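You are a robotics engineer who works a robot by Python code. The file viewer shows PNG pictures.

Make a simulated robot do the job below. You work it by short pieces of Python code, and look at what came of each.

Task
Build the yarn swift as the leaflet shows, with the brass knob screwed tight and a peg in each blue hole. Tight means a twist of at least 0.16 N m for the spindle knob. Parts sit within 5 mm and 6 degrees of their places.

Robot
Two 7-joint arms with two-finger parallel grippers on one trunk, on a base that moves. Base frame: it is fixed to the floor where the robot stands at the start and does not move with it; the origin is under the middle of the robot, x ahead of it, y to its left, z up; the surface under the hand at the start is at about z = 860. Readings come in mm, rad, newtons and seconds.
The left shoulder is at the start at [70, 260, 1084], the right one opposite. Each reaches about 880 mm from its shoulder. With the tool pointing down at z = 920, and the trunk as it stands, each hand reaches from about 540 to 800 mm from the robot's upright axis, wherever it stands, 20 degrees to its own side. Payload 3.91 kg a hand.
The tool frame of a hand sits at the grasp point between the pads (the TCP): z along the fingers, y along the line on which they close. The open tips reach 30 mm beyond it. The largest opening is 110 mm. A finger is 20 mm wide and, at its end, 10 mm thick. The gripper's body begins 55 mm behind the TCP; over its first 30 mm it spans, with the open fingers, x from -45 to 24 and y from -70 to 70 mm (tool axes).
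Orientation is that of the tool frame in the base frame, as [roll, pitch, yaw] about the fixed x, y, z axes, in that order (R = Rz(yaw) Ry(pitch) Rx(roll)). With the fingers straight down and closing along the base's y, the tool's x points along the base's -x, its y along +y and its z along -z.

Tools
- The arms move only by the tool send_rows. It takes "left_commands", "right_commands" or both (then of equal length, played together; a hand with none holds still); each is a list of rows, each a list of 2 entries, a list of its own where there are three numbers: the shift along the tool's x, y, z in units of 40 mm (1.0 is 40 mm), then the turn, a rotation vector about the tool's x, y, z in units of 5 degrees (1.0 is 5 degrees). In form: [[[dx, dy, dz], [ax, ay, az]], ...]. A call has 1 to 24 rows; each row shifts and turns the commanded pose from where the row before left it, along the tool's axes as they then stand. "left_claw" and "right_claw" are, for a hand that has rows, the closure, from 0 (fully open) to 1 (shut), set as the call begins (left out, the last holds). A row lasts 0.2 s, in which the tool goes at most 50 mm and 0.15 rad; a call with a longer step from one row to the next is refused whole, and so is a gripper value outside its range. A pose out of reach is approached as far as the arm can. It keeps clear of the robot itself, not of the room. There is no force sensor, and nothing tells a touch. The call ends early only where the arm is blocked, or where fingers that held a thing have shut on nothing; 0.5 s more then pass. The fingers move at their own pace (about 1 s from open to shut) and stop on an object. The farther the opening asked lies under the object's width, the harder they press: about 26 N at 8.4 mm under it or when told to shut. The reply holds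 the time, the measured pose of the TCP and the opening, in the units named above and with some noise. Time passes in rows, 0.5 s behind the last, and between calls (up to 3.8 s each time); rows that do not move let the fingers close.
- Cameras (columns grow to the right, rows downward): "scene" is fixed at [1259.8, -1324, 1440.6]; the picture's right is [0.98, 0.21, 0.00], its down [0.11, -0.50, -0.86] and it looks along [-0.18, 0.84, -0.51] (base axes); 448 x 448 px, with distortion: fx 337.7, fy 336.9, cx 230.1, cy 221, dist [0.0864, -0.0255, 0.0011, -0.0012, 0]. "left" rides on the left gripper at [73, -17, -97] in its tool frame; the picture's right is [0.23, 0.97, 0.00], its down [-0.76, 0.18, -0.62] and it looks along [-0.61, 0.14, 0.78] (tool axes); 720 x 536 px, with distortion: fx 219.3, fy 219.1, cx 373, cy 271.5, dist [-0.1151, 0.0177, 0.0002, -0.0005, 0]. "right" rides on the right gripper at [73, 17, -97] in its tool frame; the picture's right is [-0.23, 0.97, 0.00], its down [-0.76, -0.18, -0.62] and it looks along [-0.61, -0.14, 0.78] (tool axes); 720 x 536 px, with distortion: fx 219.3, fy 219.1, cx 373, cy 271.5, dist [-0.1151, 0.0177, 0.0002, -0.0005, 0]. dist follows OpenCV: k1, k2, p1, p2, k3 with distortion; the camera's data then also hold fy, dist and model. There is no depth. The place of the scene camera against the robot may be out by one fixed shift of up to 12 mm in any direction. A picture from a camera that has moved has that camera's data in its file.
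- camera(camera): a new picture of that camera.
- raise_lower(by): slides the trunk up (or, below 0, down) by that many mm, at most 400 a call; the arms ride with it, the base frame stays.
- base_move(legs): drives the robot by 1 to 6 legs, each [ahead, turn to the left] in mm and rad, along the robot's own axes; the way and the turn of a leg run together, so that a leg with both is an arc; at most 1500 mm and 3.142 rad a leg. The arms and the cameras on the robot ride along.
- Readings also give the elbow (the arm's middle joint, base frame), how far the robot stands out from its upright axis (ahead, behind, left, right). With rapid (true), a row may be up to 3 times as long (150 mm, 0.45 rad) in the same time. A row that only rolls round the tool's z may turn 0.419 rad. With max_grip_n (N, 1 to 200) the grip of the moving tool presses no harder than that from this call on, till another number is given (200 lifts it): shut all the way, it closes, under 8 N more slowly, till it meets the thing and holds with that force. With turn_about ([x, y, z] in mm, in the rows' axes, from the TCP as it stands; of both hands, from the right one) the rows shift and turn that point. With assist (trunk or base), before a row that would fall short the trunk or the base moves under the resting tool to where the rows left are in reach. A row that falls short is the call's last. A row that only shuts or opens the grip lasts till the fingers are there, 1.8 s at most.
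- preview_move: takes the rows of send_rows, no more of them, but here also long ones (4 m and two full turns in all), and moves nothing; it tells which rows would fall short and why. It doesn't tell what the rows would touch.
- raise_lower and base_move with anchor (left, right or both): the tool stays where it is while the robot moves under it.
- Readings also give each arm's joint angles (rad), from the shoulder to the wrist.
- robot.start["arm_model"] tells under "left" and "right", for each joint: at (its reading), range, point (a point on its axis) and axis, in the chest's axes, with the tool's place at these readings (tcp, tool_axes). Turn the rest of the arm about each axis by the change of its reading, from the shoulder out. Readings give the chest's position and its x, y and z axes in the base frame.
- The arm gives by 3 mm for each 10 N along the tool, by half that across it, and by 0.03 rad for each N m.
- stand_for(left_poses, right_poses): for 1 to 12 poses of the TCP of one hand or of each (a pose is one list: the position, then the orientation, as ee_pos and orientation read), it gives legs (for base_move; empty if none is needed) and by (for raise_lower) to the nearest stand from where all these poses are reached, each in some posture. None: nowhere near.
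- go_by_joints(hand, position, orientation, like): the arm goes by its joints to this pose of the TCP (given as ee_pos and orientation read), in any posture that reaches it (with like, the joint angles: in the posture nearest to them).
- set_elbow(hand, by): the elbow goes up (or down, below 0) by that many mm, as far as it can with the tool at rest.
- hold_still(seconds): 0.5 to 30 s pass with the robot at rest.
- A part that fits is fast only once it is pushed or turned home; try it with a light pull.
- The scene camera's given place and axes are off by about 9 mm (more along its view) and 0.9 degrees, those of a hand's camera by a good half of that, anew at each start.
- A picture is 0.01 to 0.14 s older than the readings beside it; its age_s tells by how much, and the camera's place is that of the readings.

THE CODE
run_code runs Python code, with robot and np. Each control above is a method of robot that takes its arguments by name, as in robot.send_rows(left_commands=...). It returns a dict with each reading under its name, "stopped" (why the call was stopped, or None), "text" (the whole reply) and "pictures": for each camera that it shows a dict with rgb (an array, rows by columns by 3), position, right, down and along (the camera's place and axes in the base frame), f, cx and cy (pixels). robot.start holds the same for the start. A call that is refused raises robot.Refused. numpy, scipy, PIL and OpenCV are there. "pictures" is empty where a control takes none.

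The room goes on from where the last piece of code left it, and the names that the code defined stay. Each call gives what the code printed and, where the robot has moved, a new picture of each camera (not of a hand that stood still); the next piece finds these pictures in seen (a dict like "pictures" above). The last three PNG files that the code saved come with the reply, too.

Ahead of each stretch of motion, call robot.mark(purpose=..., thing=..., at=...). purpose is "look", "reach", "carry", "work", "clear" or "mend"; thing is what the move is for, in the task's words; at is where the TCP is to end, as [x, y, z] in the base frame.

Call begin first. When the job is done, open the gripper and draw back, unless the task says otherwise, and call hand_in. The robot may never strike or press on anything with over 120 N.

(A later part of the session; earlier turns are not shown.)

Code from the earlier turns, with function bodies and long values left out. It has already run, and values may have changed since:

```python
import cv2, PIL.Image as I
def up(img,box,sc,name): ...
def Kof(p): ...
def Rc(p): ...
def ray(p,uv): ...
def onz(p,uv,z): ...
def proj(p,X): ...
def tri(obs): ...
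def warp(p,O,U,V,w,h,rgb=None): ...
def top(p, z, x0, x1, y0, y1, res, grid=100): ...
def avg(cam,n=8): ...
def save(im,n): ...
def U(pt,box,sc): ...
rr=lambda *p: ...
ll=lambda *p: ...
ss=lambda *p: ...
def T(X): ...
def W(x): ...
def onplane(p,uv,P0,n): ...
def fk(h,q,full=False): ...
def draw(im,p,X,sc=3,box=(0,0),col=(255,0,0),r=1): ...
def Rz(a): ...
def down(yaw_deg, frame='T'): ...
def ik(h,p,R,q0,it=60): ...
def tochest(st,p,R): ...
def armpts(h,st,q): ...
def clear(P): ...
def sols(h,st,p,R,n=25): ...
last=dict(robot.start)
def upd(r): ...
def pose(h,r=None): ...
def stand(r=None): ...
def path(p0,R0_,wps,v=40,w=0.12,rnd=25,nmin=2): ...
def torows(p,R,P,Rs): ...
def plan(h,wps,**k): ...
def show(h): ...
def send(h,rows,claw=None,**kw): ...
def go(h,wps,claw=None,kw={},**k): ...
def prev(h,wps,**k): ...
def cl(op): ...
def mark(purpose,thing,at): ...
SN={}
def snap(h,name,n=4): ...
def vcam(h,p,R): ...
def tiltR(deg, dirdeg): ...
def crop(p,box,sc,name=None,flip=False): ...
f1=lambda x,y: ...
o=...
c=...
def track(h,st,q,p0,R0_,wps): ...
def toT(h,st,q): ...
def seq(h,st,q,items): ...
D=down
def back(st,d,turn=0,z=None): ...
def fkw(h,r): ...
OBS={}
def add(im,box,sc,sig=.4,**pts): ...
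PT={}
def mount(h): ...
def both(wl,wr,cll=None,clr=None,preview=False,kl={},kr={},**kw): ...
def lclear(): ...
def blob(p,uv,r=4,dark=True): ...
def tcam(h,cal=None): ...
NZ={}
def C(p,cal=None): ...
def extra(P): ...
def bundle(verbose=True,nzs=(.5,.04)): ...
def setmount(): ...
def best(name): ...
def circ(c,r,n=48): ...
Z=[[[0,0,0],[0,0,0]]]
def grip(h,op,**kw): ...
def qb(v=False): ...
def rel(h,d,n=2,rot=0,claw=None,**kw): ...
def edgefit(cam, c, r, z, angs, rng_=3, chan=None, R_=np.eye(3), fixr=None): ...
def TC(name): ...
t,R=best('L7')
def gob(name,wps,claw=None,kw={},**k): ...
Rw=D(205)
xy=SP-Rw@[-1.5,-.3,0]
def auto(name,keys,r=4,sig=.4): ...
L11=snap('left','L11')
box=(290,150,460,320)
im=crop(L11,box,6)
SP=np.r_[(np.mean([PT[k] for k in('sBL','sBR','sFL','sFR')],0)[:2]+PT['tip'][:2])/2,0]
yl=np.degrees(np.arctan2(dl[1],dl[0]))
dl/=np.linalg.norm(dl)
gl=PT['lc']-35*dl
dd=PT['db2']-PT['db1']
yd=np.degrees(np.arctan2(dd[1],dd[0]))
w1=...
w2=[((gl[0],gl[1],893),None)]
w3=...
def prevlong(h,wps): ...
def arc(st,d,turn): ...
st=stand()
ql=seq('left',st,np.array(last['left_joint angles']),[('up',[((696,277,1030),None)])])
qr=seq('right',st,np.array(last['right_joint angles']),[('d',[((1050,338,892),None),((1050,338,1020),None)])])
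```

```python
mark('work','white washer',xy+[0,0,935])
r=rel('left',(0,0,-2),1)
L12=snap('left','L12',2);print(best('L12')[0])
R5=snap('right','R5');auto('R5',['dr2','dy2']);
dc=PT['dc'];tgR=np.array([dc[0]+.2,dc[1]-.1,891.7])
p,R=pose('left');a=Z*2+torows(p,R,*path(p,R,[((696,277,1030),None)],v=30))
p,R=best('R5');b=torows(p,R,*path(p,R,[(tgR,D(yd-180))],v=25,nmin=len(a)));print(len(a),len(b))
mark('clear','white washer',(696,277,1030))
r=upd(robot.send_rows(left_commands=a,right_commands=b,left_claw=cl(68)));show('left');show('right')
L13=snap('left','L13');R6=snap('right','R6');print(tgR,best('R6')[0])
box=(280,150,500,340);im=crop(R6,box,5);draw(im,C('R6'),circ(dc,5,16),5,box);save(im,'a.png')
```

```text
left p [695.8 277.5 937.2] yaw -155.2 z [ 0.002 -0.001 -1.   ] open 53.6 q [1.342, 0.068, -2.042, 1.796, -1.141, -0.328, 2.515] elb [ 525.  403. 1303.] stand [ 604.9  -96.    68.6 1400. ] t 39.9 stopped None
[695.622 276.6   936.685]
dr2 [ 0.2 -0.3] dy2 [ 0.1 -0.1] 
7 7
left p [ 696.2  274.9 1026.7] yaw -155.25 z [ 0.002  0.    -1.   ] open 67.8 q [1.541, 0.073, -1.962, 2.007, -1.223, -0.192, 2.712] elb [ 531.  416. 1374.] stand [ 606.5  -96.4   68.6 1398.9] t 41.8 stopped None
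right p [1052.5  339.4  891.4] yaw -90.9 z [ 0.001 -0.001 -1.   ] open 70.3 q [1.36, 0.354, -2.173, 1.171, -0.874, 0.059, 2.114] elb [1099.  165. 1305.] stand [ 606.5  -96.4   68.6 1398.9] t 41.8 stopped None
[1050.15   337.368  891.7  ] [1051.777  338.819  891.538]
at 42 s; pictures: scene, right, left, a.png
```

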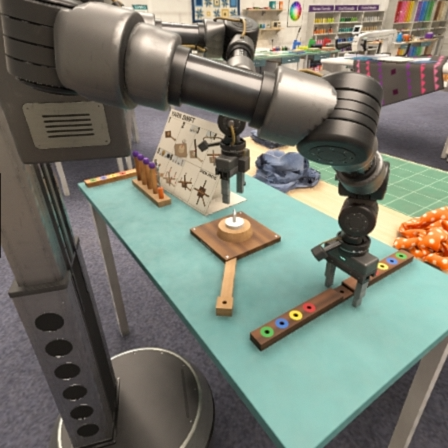

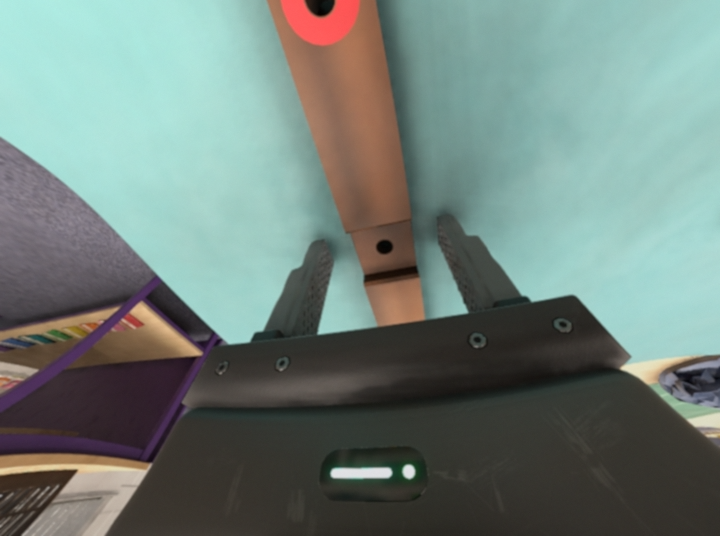

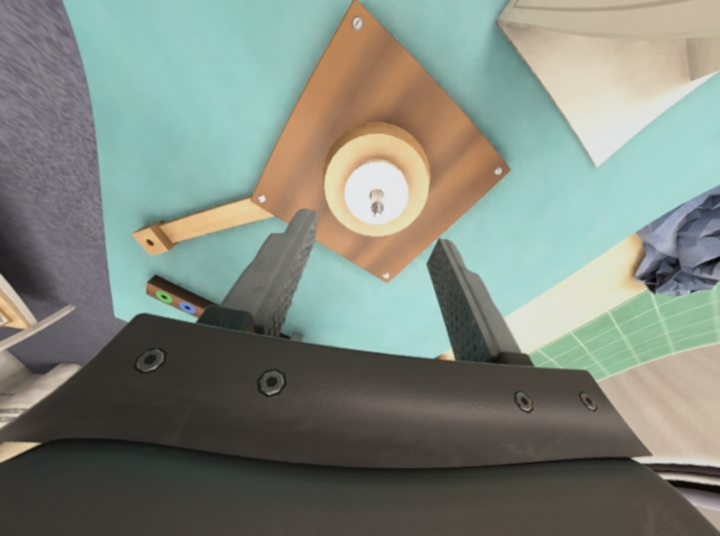

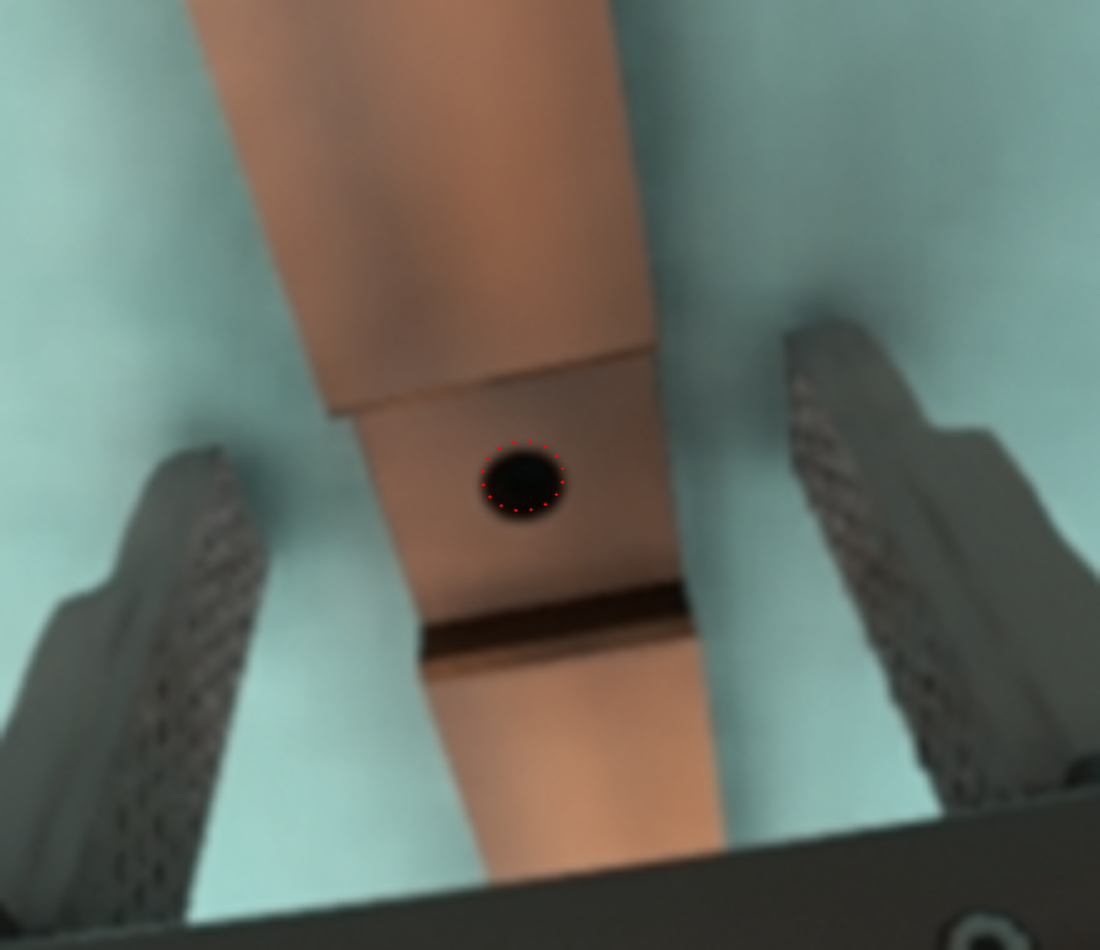

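```python
add('R6',(280,150),5,dc=(523,485));auto('L13',['sBL','sBR','sFR','sFL','gh','dg1']);qb(['dc','tip'])
mark('reach','dark arm',tgR)
r=grip('right',0,max_grip_n=14)
R7=snap('right','R7')
mark('carry','dark arm',(697,277,946))
r=rel('right',(0,0,12),3)
R8=snap('right','R8');box=(300,170,470,340)
save(np.hstack([crop(R7,box,4),crop(R8,box,4)]),'a.png')
```

```text
sBL [1.2 1.2] sBR [0.1 0.9] sFR [1.2 0.7] sFL [1.6 1.3] gh [1.1 0.4] dg1 [0.5 0.2] 
cost 64.98365709651087 G [  9.6  29.7  23.4  46.6  25.6 -64.9] tool rms 0.42
left [-2.55 -2.55 16.92  0.48 -0.33  0.3 ] [0.15 0.5  0.66 0.05 0.04 0.04]
right [-5.37  0.03  3.6  -0.06  0.09  0.29] [0.13 0.47 0.65 0.06 0.04 0.04]
scene [-6.54  7.06 12.38 -0.19  0.58 -0.26] [1.59 2.46 1.46 0.13 0.09 0.09]
dc [1050.1  337.9  870.6] [0.4 0.4 1. ]
tip [697.2 277.3 959.1] [0.4 0.4 1. ]
L11 rms 0.63 [ 0.67  0.64 -0.26 -0.   -0.06 -0.03] [('sBL', [1.2, 0.4])]

right p [1052.   339.3  891. ] yaw -91.01 z [-0.001  0.    -1.   ] open 35.6 q [1.358, 0.354, -2.171, 1.169, -0.876, 0.059, 2.112] elb [1099.  165. 1305.] stand [ 606.2  -96.3   68.6 1398.9] t 44.2 stopped None
right p [1051.6  339.8  902.6] yaw -91.01 z [-0.003  0.    -1.   ] open 35.6 q [1.381, 0.367, -2.159, 1.203, -0.895, 0.052, 2.122] elb [1106.  162. 1312.] stand [ 606.3  -95.9   68.6 1398.9] t 45.3 stopped None
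at 45 s; pictures: scene, right, a.png
```

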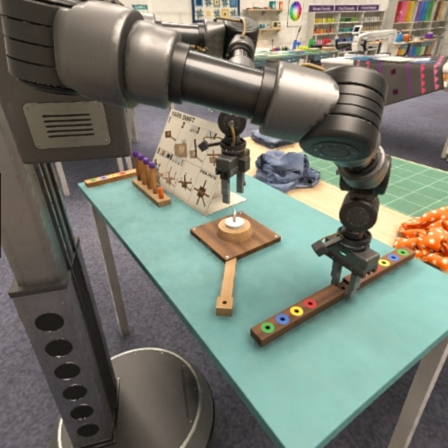

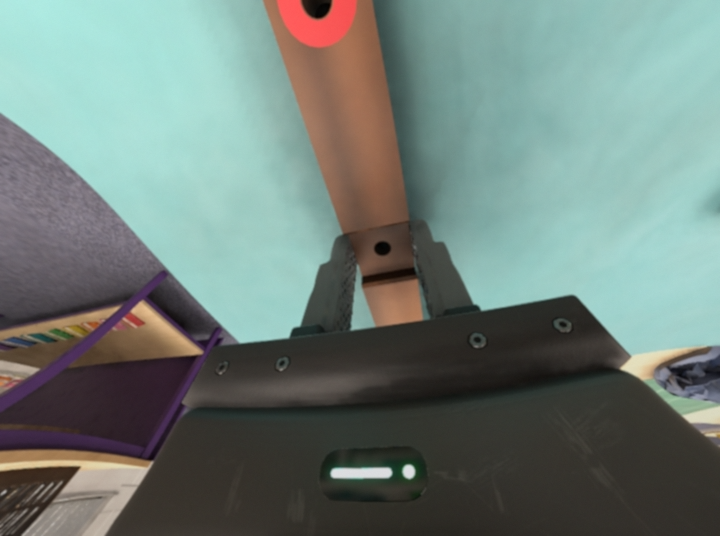

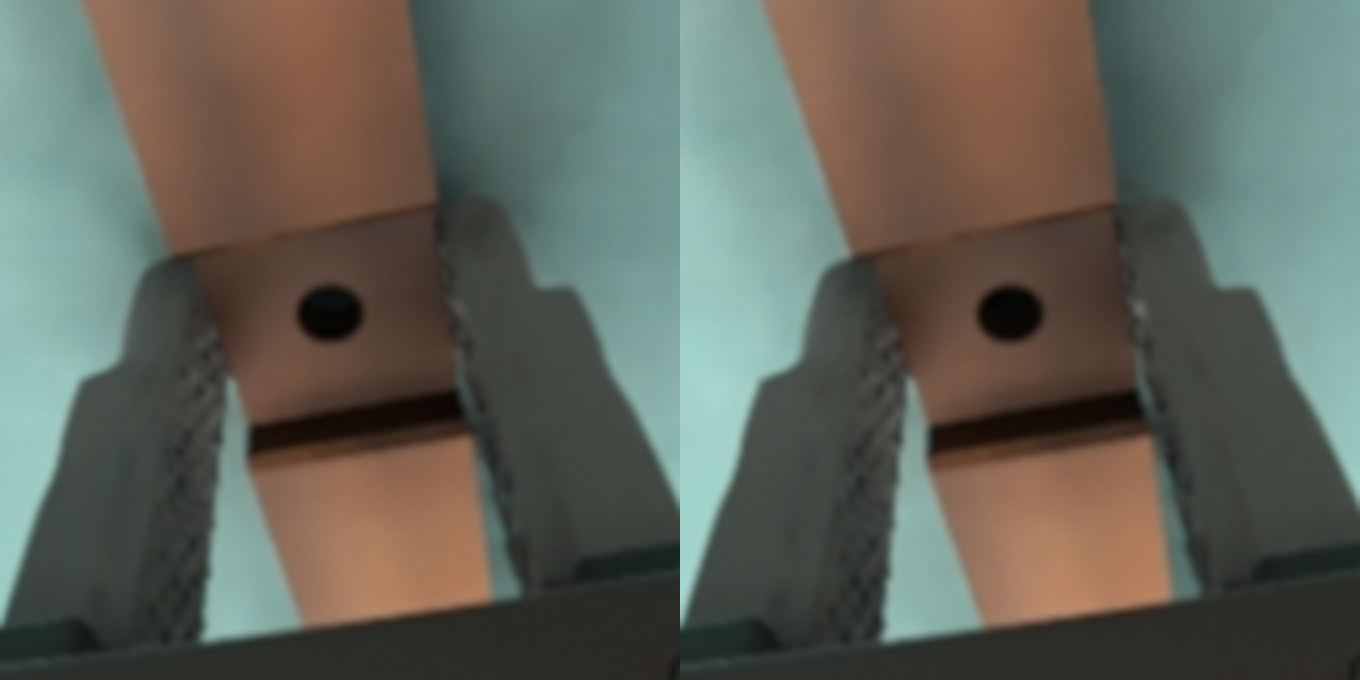

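```python
c1,c2=C('R1'),C('R2')
def lp(x):
    return np.array([250,x[0]+x[1]*(250-440)+x[2]*(1000-916),1000]),np.array([1,x[1],0])*1.0,-np.array([0,x[2],1])*1.0
def hp(a): a=a.astype(np.float32).mean(2);return cv2.GaussianBlur(a,(0,0),2)-cv2.GaussianBlur(a,(0,0),12)
def cost(x):
    a,b=[hp(warp(c,*lp(x),265,115)) for c in(c1,c2)];return -np.corrcoef(a.ravel(),b.ravel())[0,1]
from scipy.optimize import minimize
s=min((minimize(cost,[v0,.07,.58],method='Nelder-Mead',options=dict(initial_simplex=np.array([v0,.07,.58])+np.r_[[[0,0,0]],np.diag([4,.02,.05])],maxfev=200)) for v0 in(290,300)),key=lambda s:s.fun);print(s.x,s.fun)
LP=s.x
save(cv2.resize(np.vstack([warp(c,*lp(s.x),290,140) for c in(c1,c2)]),None,fx=3,fy=3),'a.png')
crop(L13,(470,0,620,180),5,'b.png')
print(onz(C('L13'),(498.5,21),865),onz(C('R1'),OBS['R1','fBR'][0],865),onz(C('R2'),OBS['R2','fBR'][0],865))
print('arm end',onz(C('L0'),[ll(995,716),ll(946,760)],881),onz(C('R3'),[U((52,120),(330,0),3.6),U((112,135),(330,0),3.6)],881))
```

```text
[293.155   0.047   0.531] -0.9443599634455914
[531.422 272.414 865.   ] [531.    270.608 865.   ] [528.277 269.842 865.   ]
arm end [[  8.641 529.641 881.   ]
 [ 48.857 535.574 881.   ]] [[1071.063  596.533  881.   ]
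 [1035.882  596.675  881.   ]]
at 45 s; pictures: a.png, b.png
```

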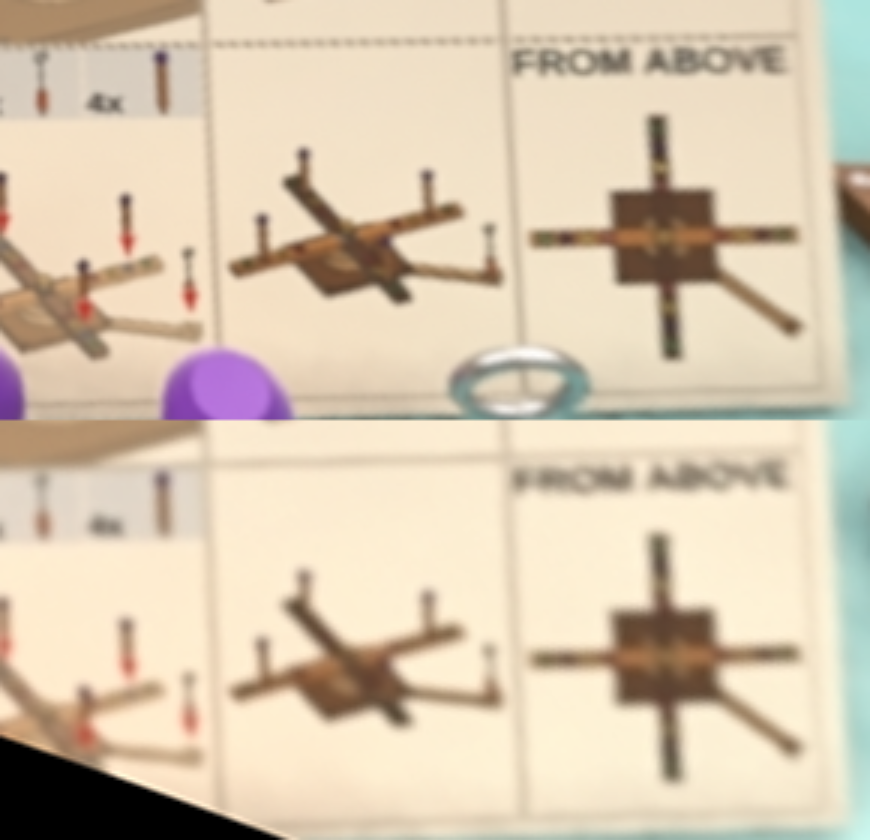

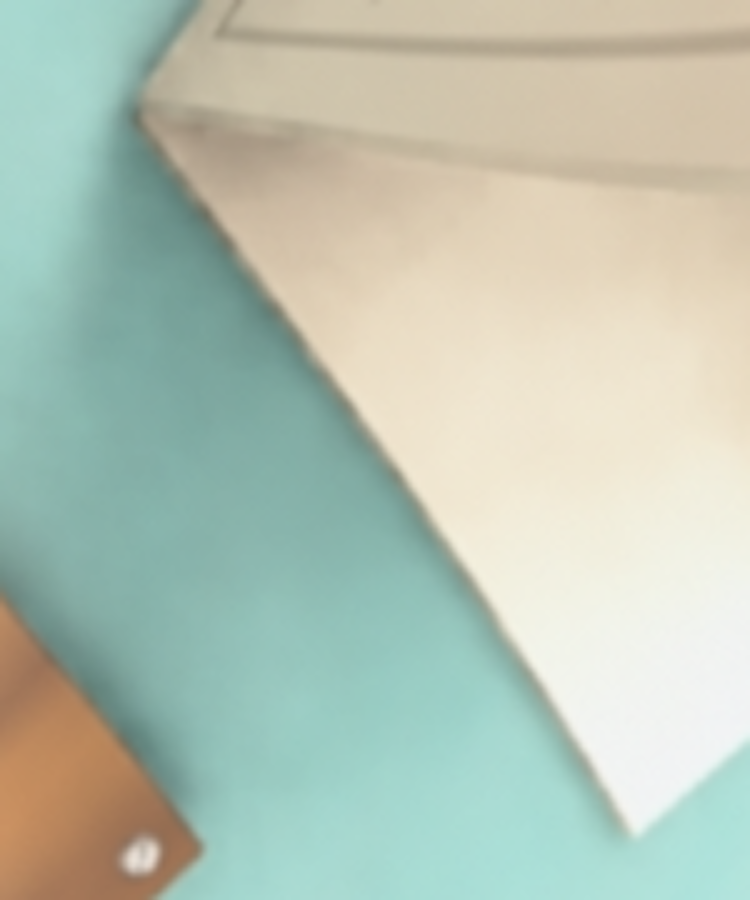

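```python
YX=1.5
wp=[((1045,345,980),None),((910,400,1020),D(-90))]
assert prevlong('right',wp)
r=go('right',wp,v=30)
R9=snap('right','R9',2)
assert not r['stopped']
r=upd(robot.base_move(legs=[[-150,float(np.radians(3))]]));print(r['text'][-200:]);show('left');show('right')
R10=snap('right','R10');L14=snap('left','L14')
save(np.hstack([crop(R8,box,4),crop(R10,box,4)]),'a.png')
```

```text
every row is in reach
right p [ 910.2  397.5 1019.2] yaw -89.93 z [ 0.001 -0.003 -1.   ] open 35.6 q [1.566, 0.119, -2.035, 1.297, -1.122, 0.117, 2.402] elb [1029.  218. 1385.] stand [ 604.9  -95.7   68.6 1400.6] t 47.4 stopped None
ading: [619.3, -749.1, 0.504]
stands out: [625.0, 284.0, 336.0, 357.0]
chest position: [622.5, -749.5, 1400.7]
chest axes: [[0.8753, 0.4836, -0.0032], [-0.4836, 0.8753, 0.0001], [0.0028, 0.0015, 1.0]]
left p [ 625.3  140.1 1026.4] yaw -152.27 z [ 0.    -0.005 -1.   ] open 67.8 q [1.538, 0.073, -1.962, 2.004, -1.222, -0.192, 2.709] elb [ 452.  267. 1376.] stand [ 556.3 -234.9   71.5 1400.7] t 48.8 stopped None
right p [ 833.2  273.6 1017.6] yaw -87.0 z [-0.    -0.008 -1.   ] open 35.6 q [1.564, 0.119, -2.035, 1.293, -1.121, 0.119, 2.398] elb [ 958.   97. 1383.] stand [ 556.3 -234.9   71.5 1400.7] t 48.8 stopped None
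at 49 s; pictures: scene, right, left, a.png
```

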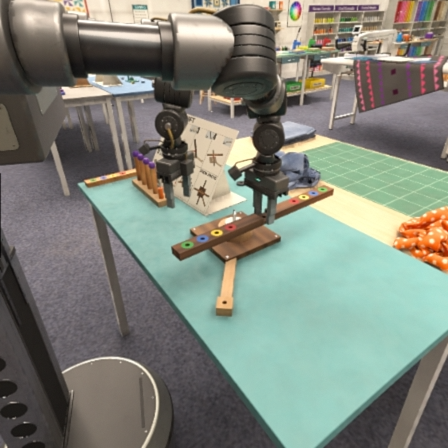

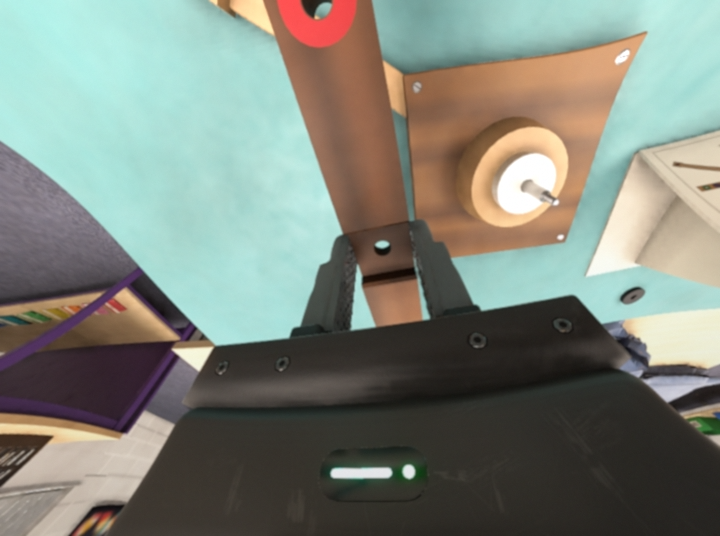

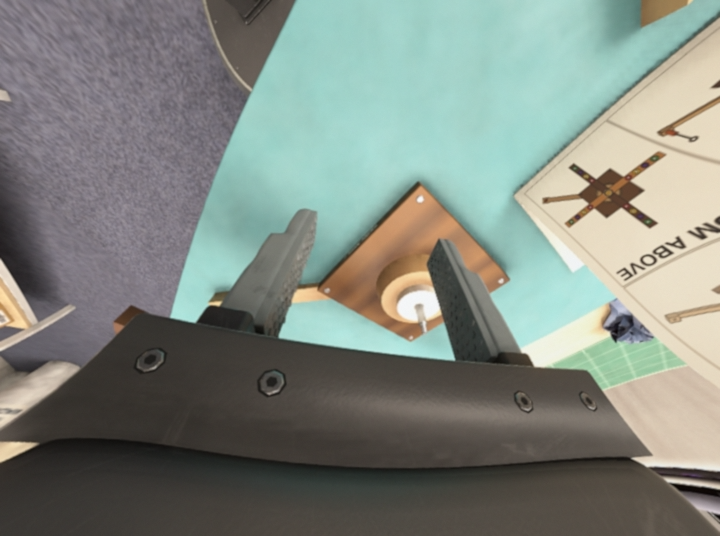

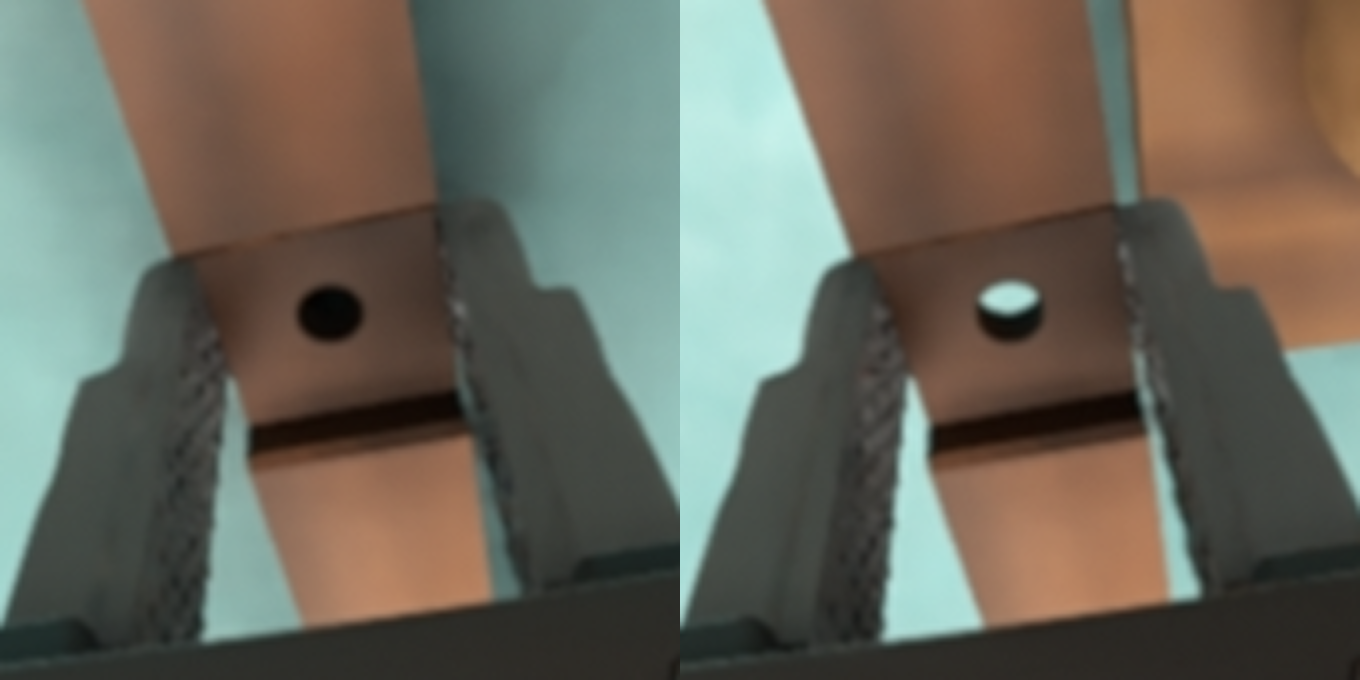

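```python
auto('R10',['sBL','sFR','sFL']);auto('L14',['sFL','sFR','sBL','sBR'],2)
qb(['tip','sBL','sBR','sFL','sFR'])
SP=np.r_[(np.mean([PT[k] for k in('sBL','sBR','sFL','sFR')],0)[:2]+PT['tip'][:2])/2,0];print(SP)
zt=best('R7')[0][2]-PT['dc'][2];print('z',zt)
hd=edgefit(TC('R8'),[1,0],5,zt,np.r_[0:360:15],2);print(hd)
print(edgefit(TC('R10'),[111,0],14,zt-10.5,np.r_[100:260:10],2.5))
S2=avg('scene',6);S2['hand']='scene';t,R=best('R10');c=t+R@hd[0]
for s_ in(-230,-190,190,230):
    X=c+R@[s_,0,-10.5];uv0=proj(C(S2),X);print(s_,(blob(S2,uv0,3)-uv0).round(2))
bx=(490,140,590,230);im=crop(R10,bx,8);draw(im,C('R10'),np.r_[circ(SP+[0,0,959],2.3,12),circ(SP+[0,0,916],28)],8,bx);save(im,'a.png')
LO=np.array([330,LP[0]+LP[1]*(330-440)+LP[2]*(1000-916),1000]);LU=np.array([1,.07,0]);LV=-np.array([-.035,.47,.883])
save(warp(C('L14'),LO,LU/6,LV/6,1200,800),'b.png')
# rack objects
o=[(C('R1'),U((932,417),(0,0),3.5)),(C('L1'),U((438,686),(30,0),4))];print('ring',tri(o))
for k,uv in dict(p1=(612,426),p2=(565,497),p3=(524,563),p4=(486,623)).items(): print(k,tri([(C('R1'),OBS['R1',k][0]),(C('L1'),U(uv,(30,0),4))]))
```

```text
sBL [0.5 1.3] sFR [0.5 1.2] sFL [-0.2  2.3] 
sFL [-0.5  0.2] sFR [-0.1 -0.1] sBL [-0.5 -0.2] sBR [-0.3  8.2] 
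cost 105.73025338558222 G [  9.6  29.9  23.3  46.7  25.7 -64.7] tool rms 0.42
left [-2.51 -2.61 16.99  0.47 -0.34  0.3 ] [0.15 0.48 0.64 0.05 0.04 0.04]
right [-5.53 -0.14  3.95 -0.08  0.08  0.3 ] [0.13 0.45 0.63 0.06 0.04 0.04]
scene [-6.29  7.31 12.39 -0.2   0.59 -0.27] [1.57 2.43 1.44 0.13 0.09 0.09]
sBL [608.1 366.1 878.4] [0.3 0.3 0.8]
sBR [786.  366.9 878.5] [0.4 0.4 0.8]
sFL [608.7 188.3 878.5] [0.3 0.3 0.8]
sFR [786.6 188.7 878.5] [0.3 0.3 0.8]
tip [697.2 277.4 958.9] [0.4 0.3 0.9]
L11 rms 0.62 [ 0.67  0.65 -0.22 -0.   -0.06 -0.03] [('sBL', [1.2, 0.3])]
L14 rms 4.04 [ 0.28 -0.06 -0.03 -0.01 -0.01 -0.  ] [('sBR', [0.0, -8.1])]

[697.247 277.439   0.   ]
z 20.762342392541882
(array([-0.243,  0.01 , 20.762]), np.float64(5.035488001762598), np.float64(0.026167651173550688))
Traceback (most recent call last):
  File "code42", line 7, in <module>
    print(edgefit(TC('R10'),[111,0],14,zt-10.5,np.r_[100:260:10],2.5))
          ~~~~~~~^^^^^^^^^^^^^^^^^^^^^^^^^^^^^^^^^^^^^^^^^^^^^^^^^^^^
  File "code32", line 15, in edgefit
    P=np.array(P);s=least_squares(lambda x:np.linalg.norm(P-x[:2],axis=1)-(fixr or x[2]),np.r_[c[:2],r],loss='soft_l1',f_scale=.2);c,r=s.x[:2],(fixr or s.x[2])
                    ~~~~~~~~~~~~~^^^^^^^^^^^^^^^^^^^^^^^^^^^^^^^^^^^^^^^^^^^^^^^^^^^^^^^^^^^^^^^^^^^^^^^^^^^^^^^^^^^^^^^^^^^^^^^^^
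ValueError: Residuals are not finite in the initial point.
at 49 s; pictures: none, as the robot has not moved
```

```python
del OBS['L14','sBR'];qb(['tip'])
SP=np.r_[(np.mean([PT[k] for k in('sBL','sBR','sFL','sFR')],0)[:2]+PT['tip'][:2])/2,0];print(SP,NZ['R10'])
S2=avg('scene',6);S2['hand']='scene';t,R=best('R10');c=t+R@hd[0]
for s_ in(-230,-190,190,230):
    X=c+R@[s_,0,-10.5];uv0=proj(C(S2),X);print(s_,(blob(S2,uv0,2)-uv0).round(2))
bx=(490,140,590,230);im=crop(R10,bx,8);draw(im,C('R10'),np.r_[circ(SP+[0,0,959],2.3,12),circ(SP+[0,0,916],28)],8,bx);save(im,'a.png')
LO=np.array([330,LP[0]+LP[1]*(330-440)+LP[2]*(1000-916),1000]);LU=np.array([1,.07,0]);LV=-np.array([-.035,.47,.883])
save(warp(C('L14'),LO,LU/6,LV/6,1200,800),'b.png')
o=[(C('R1'),U((932,417),(0,0),3.5)),(C('L1'),U((438,686),(30,0),4))];print('ring',tri(o))
for k,uv in dict(p1=(612,426),p2=(565,497),p3=(524,563),p4=(486,623)).items(): print(k,tri([(C('R1'),OBS['R1',k][0]),(C('L1'),U(uv,(30,0),4))]))
```

```text
cost 68.56270974929336 G [  9.6  29.9  23.3  46.7  25.7 -64.7] tool rms 0.42
left [-2.51 -2.64 16.98  0.49 -0.34  0.29] [0.15 0.48 0.64 0.05 0.04 0.04]
right [-5.53 -0.17  3.94 -0.08  0.09  0.3 ] [0.13 0.45 0.63 0.06 0.04 0.04]
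scene [-6.3   7.44 12.48 -0.2   0.59 -0.26] [1.57 2.43 1.44 0.13 0.09 0.09]
tip [697.2 277.4 958.9] [0.4 0.3 0.9]
L11 rms 0.62 [ 0.68  0.64 -0.17 -0.   -0.06 -0.03] [('sBL', [1.2, 0.4])]

[697.249 277.458   0.   ] [-0.258 -0.793 -0.215 -0.022  0.001  0.02 ]
-230 [-0.22  0.  ]
-190 [-0.08 -0.11]
190 [0.11 0.07]
230 [0.26 0.19]
ring (array([ 357.791,  196.196, 1009.076]), [0.7389543329440931, 0.21185903489836067])
p1 (array([ 156.63 ,  195.609, 1001.102]), [0.6081962384244093, 0.12703457219878095])
p2 (array([ 206.635,  196.083, 1000.942]), [0.2073638063650161, 0.057612998724639354])
p3 (array([256.901, 196.335, 999.926]), [0.27638075845932614, 0.07811585200006704])
p4 (array([307.281, 196.379, 999.833]), [1.2878666286130238, 0.3624869286048894])
at 49 s; pictures: a.png, b.png
```

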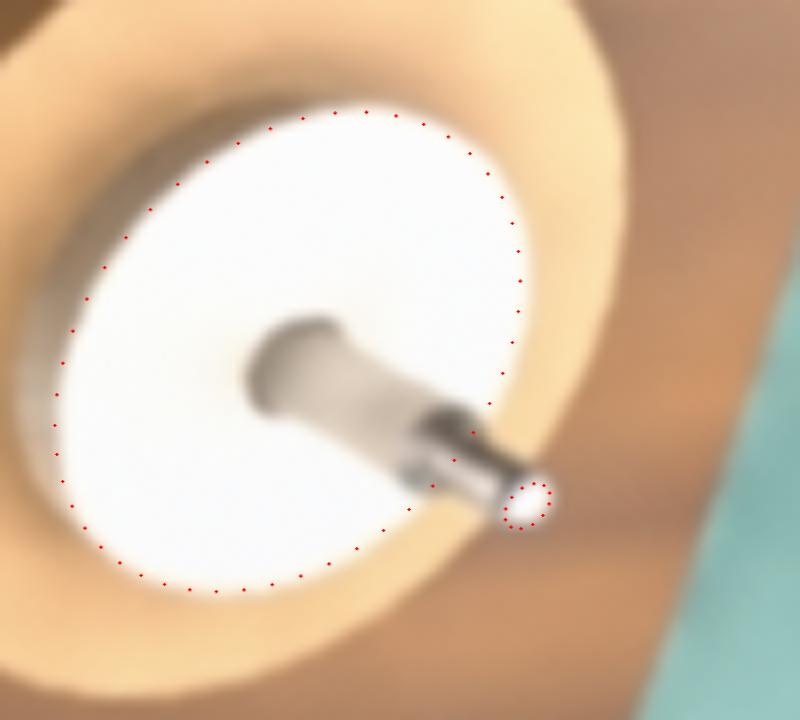

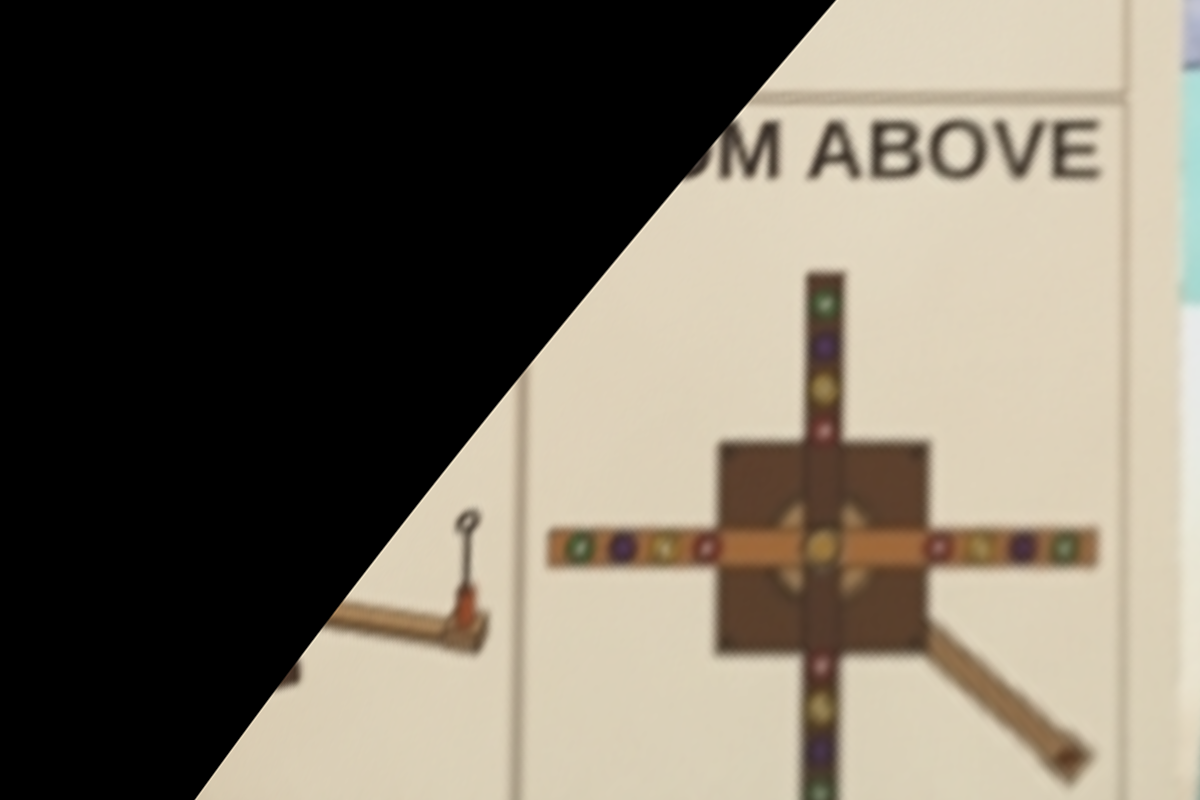

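```python
Rd=D(-90+YX);xyd=SP-Rd@[hd[0][0],hd[0][1],0]
wl=[((450,200,1090),D(170)),((150,220,1090),D(115)),((gl[0]-2,gl[1],1050),D(yl)),((gl[0],gl[1],975),None)]
wr=[(xyd+[5,0,1012],Rd),(xyd+[0,0,995],None)]
both(wl,wr,preview=True,kr=dict(rnd=6))
mark('carry','dark arm',xyd+[0,0,946])
r=both(wl,wr,cl(62),kr=dict(rnd=6))
R11=snap('right','R11');L15=snap('left','L15')
auto('R11',['sBL','sFR','sFL','sBR']);qb(['tip']);print(xyd,best('R11'))
```

```text
20 every row is in reach
left p [ 41.2 239.4 975. ] yaw 91.7 z [ 0.002  0.002 -1.   ] open 61.8 q [1.613, 1.552, -2.248, 1.667, -0.935, -0.054, -1.121] elb [ -14.   64. 1382.] stand [ 554.8 -238.6   71.5 1400.1] t 53.5 stopped None
right p [696.7 274.6 998.5] yaw -88.49 z [ 0.003  0.008 -1.   ] open 35.6 q [1.477, -0.168, -1.986, 1.126, -1.166, 0.077, 2.553] elb [ 855.  118. 1352.] stand [ 554.8 -238.6   71.5 1400.1] t 53.5 stopped None
sBL [ 0.2 -0.6] sFR [ 0.7 -1.1] sFL [ 1.1 -1.6] sBR [-17.8   1. ] 
cost 159.93524381905073 G [  9.6  29.9  23.4  46.6  25.6 -64.8] tool rms 0.42
left [-2.52 -2.57 17.04  0.48 -0.33  0.29] [0.15 0.48 0.63 0.05 0.04 0.04]
right [-5.56  0.02  3.91 -0.09  0.09  0.3 ] [0.13 0.45 0.63 0.06 0.04 0.03]
scene [-6.45  6.93 12.03 -0.18  0.58 -0.27] [1.57 2.43 1.44 0.13 0.09 0.09]
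tip [697.2 277.4 959. ] [0.4 0.3 0.9]
L11 rms 0.62 [ 0.65  0.64 -0.27  0.   -0.06 -0.04] [('sBL', [1.2, 0.3])]
R11 rms 8.81 [-0.19  0.22  0.69  0.   -0.    0.01] [('sBR', [17.6, -1.1])]

[697.265 277.215   0.   ] (array([696.488, 274.372, 997.649]), array([[ 0.026, -1.   ,  0.002],
       [-1.   , -0.026,  0.008],
       [-0.008, -0.002, -1.   ]]))
at 53 s; pictures: scene, right, left
```

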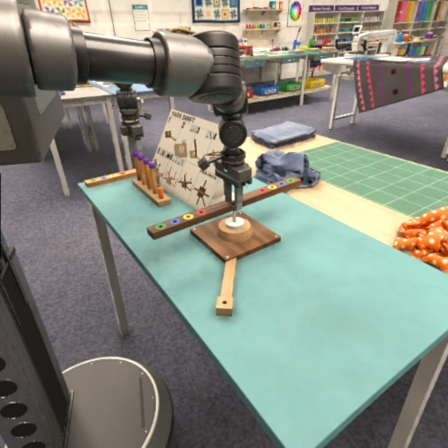

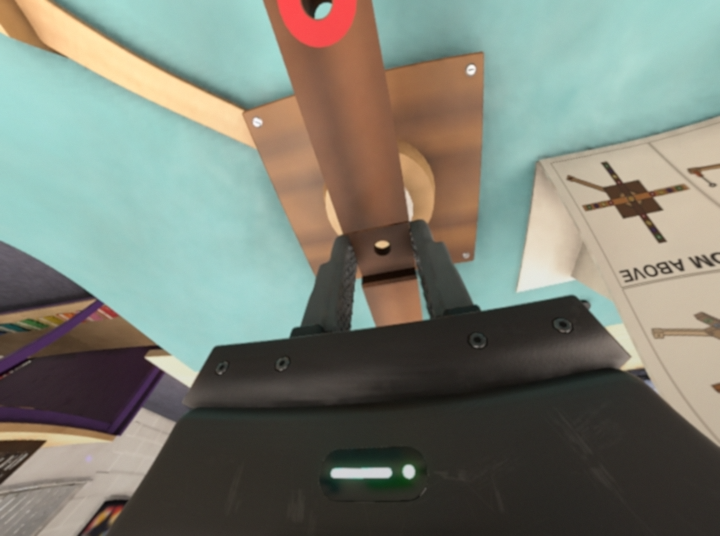

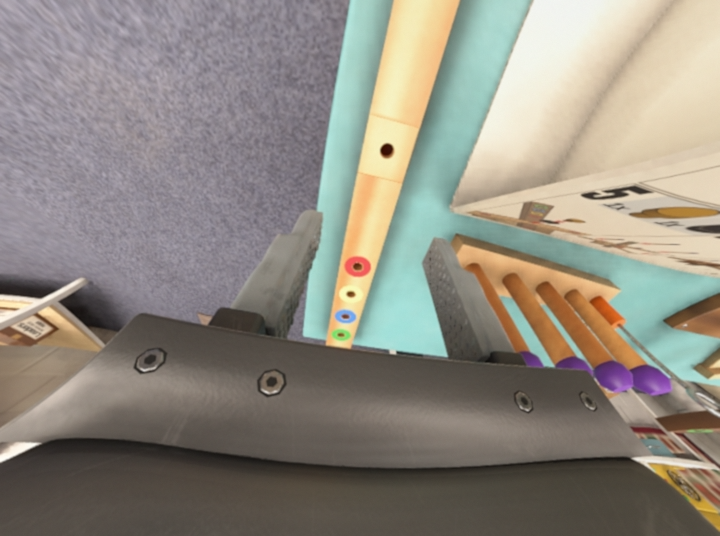

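```python
del OBS['R11','sBR']
def auto(name,keys,r=4,sig=.4):
    p=SN[name]
    for k in keys:
        uv0=proj(C(name),PT[k])
        if not(np.all(np.isfinite(uv0)) and 8<uv0[0]<712 and 8<uv0[1]<350): continue
        uv=blob(p,uv0,r+(2 if k[0]=='s' else 0),dark=k[0]!='s')
        ok=np.linalg.norm(uv-uv0)<4
        if ok: OBS[name,k]=(uv,sig)
        print(k,(uv-uv0).round(1),'' if ok else 'DROPPED',end=' ')
    print()
auto('L15',['lc'],9);auto('L15',['lr1','ly1','lb1'],5);qb(['lc','lr1','lb1','lb2'])
def vis(name):
    c=C(name);tc=tcam(SN[name]['hand']);R=Rc(c).T@Rc(tc);return c['position']-R@tc['position'],R
def gov(name,wps,claw=None,kw={},**k):
    h=SN[name]['hand'];p,R=vis(name);return send(h,torows(p,R,*path(p,R,wps,**k)),claw,**kw)
print(vis('R11')[0],best('R11')[0])
r=gov('R11',[(xyd+[0,0,993],Rd),(xyd+[0,0,981],None)],v=6,rnd=0)
R12=snap('right','R12');auto('R12',['sBL','sFR','sFL']);qb();print(xyd,vis('R12'),best('R12')[0])
box=(330,200,440,300);im=crop(R12,box,8);draw(im,C('R12'),circ(SP+[0,0,959],2.3,16),8,box);save(im,'a.png')
```

```text
lc [ 0.1 -4.7] DROPPED 
lr1 [-1.2 -3. ]  ly1 [-0.9 -1.6]  lb1 [-0.7 -1.2]  
cost 77.50865604721565 G [  9.6  30.   23.4  46.6  25.6 -64.7] tool rms 0.42
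left [-2.52 -2.64 17.17  0.49 -0.34  0.28] [0.15 0.48 0.63 0.05 0.04 0.04]
right [-5.53 -0.04  4.03 -0.09  0.1   0.3 ] [0.13 0.45 0.63 0.06 0.04 0.03]
scene [-6.57  7.44 12.3  -0.19  0.57 -0.27] [1.57 2.42 1.43 0.13 0.09 0.09]
lb1 [ 46.6  86.9 880.6] [0.4 0.5 0.9]
lb2 [ 34.1 466.  880.7] [0.5 0.5 0.9]
lc [ 40.2 276.5 880.6] [0.4 0.4 0.9]
lr1 [ 43.8 167.  880.5] [0.4 0.5 0.9]
L11 rms 0.62 [ 0.7   0.55 -0.2  -0.   -0.06 -0.03] [('sBL', [1.1, 0.4])]

[696.769 274.237 997.139] [696.597 274.395 997.842]
right p [697.6 277.4 980.9] yaw -88.55 z [-0.002 -0.001 -1.   ] open 35.6 q [1.457, -0.19, -2.037, 1.07, -1.124, 0.11, 2.532] elb [ 845.  120. 1342.] stand [ 554.7 -238.    71.5 1399.9] t 54.7 stopped None
sBL [-0.9 -0.7]  sFR [-0.5 -0.5]  sFL [-0.4 -0.7]  
cost 79.17499695226644 G [  9.6  29.8  23.4  46.6  25.6 -64.8] tool rms 0.42
left [-2.52 -2.56 17.1   0.49 -0.34  0.28] [0.15 0.47 0.63 0.05 0.04 0.04]
right [-5.56  0.08  3.93 -0.08  0.1   0.3 ] [0.13 0.44 0.62 0.06 0.04 0.03]
scene [-6.59  7.32 12.17 -0.19  0.57 -0.27] [1.56 2.42 1.43 0.13 0.09 0.09]
L11 rms 0.59 [ 0.66  0.56 -0.18 -0.   -0.06 -0.03] [('sBL', [1.1, 0.4])]

[697.265 277.215   0.   ] (array([696.968, 277.517, 980.499]), array([[ 0.027, -1.   , -0.002],
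       [-1.   , -0.027, -0.002],
       [ 0.002,  0.002, -1.   ]])) [697.181 277.437 980.777]
at 55 s; pictures: scene, right, a.png
```

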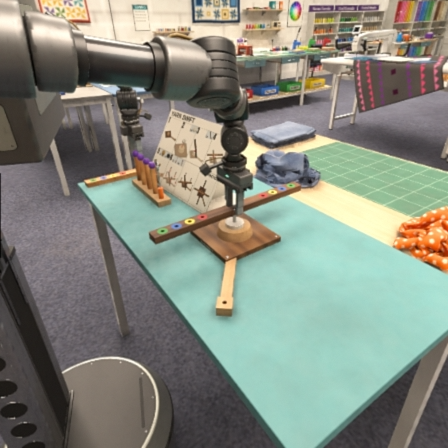

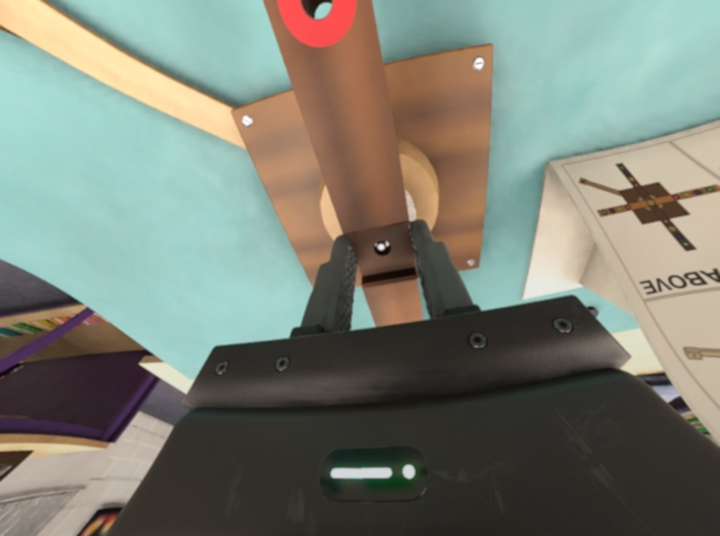

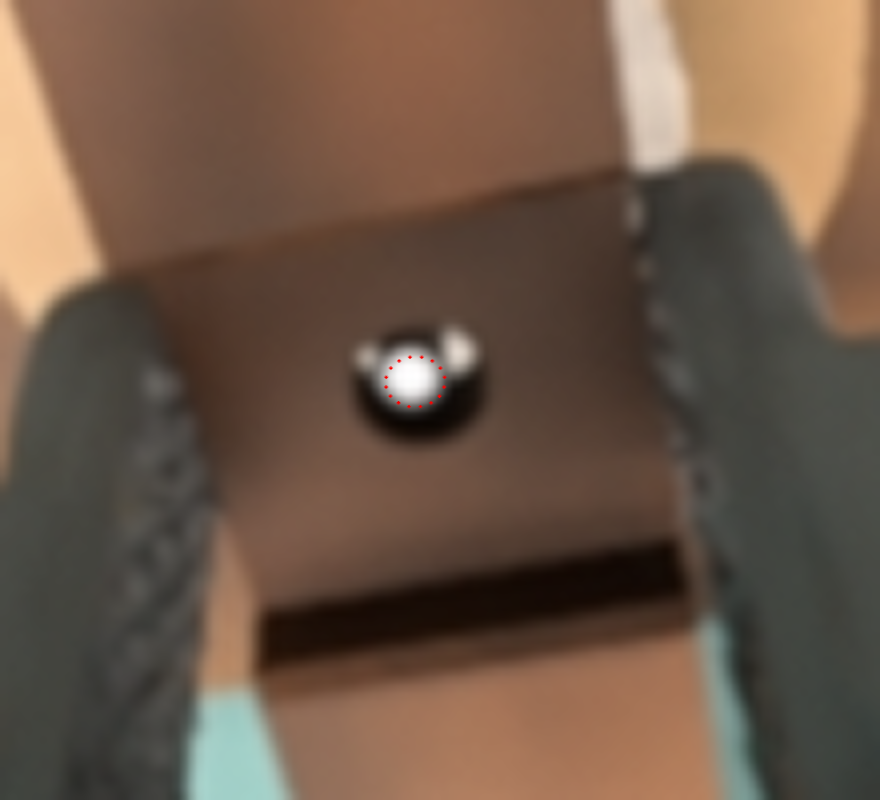

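```python
r=gov('R12',[(xyd+[.2,0,976],Rd),(xyd+[.2,0,944.3],None)],v=8,rnd=0)
R13=snap('right','R13');auto('R13',['sBL','sFR','sFL']);qb();print(xyd,vis('R13'),best('R13')[0])
box=(310,180,460,330);im=crop(R13,box,6);draw(im,C('R13'),np.r_[circ(SP+[0,0,959],2.3,16),circ(SP+[0,0,916],28)],6,box);save(im,'a.png')
```

```text
right p [697.4 277.4 948.7] yaw -88.55 z [-0.004 -0.    -1.   ] open 35.6 q [1.388, -0.215, -2.072, 0.974, -1.086, 0.101, 2.482] elb [ 834.  117. 1320.] stand [ 554.5 -239.    71.5 1400.1] t 56.2 stopped None
sBL [ 0.3 -0.7]  sFR [ 2.8 -0.6]  sFL [ 2.1 -0.2]  
cost 84.82185320290785 G [  9.6  29.9  23.4  46.6  25.6 -64.8] tool rms 0.42
left [-2.51 -2.58 17.09  0.49 -0.34  0.28] [0.15 0.47 0.62 0.05 0.04 0.04]
right [-5.67  0.14  3.81 -0.08  0.09  0.3 ] [0.12 0.44 0.62 0.06 0.04 0.03]
scene [-6.68  7.09 11.86 -0.18  0.57 -0.28] [1.56 2.41 1.43 0.13 0.09 0.09]
L11 rms 0.57 [ 0.67  0.52 -0.15 -0.   -0.05 -0.04] [('sBL', [1.0, 0.4])]

[697.265 277.215   0.   ] (array([697.299, 277.464, 947.545]), array([[ 0.026, -1.   , -0.003],
       [-1.   , -0.026,  0.001],
       [-0.001,  0.003, -1.   ]])) [697.355 277.394 948.084]
at 56 s; pictures: scene, right, a.png
```

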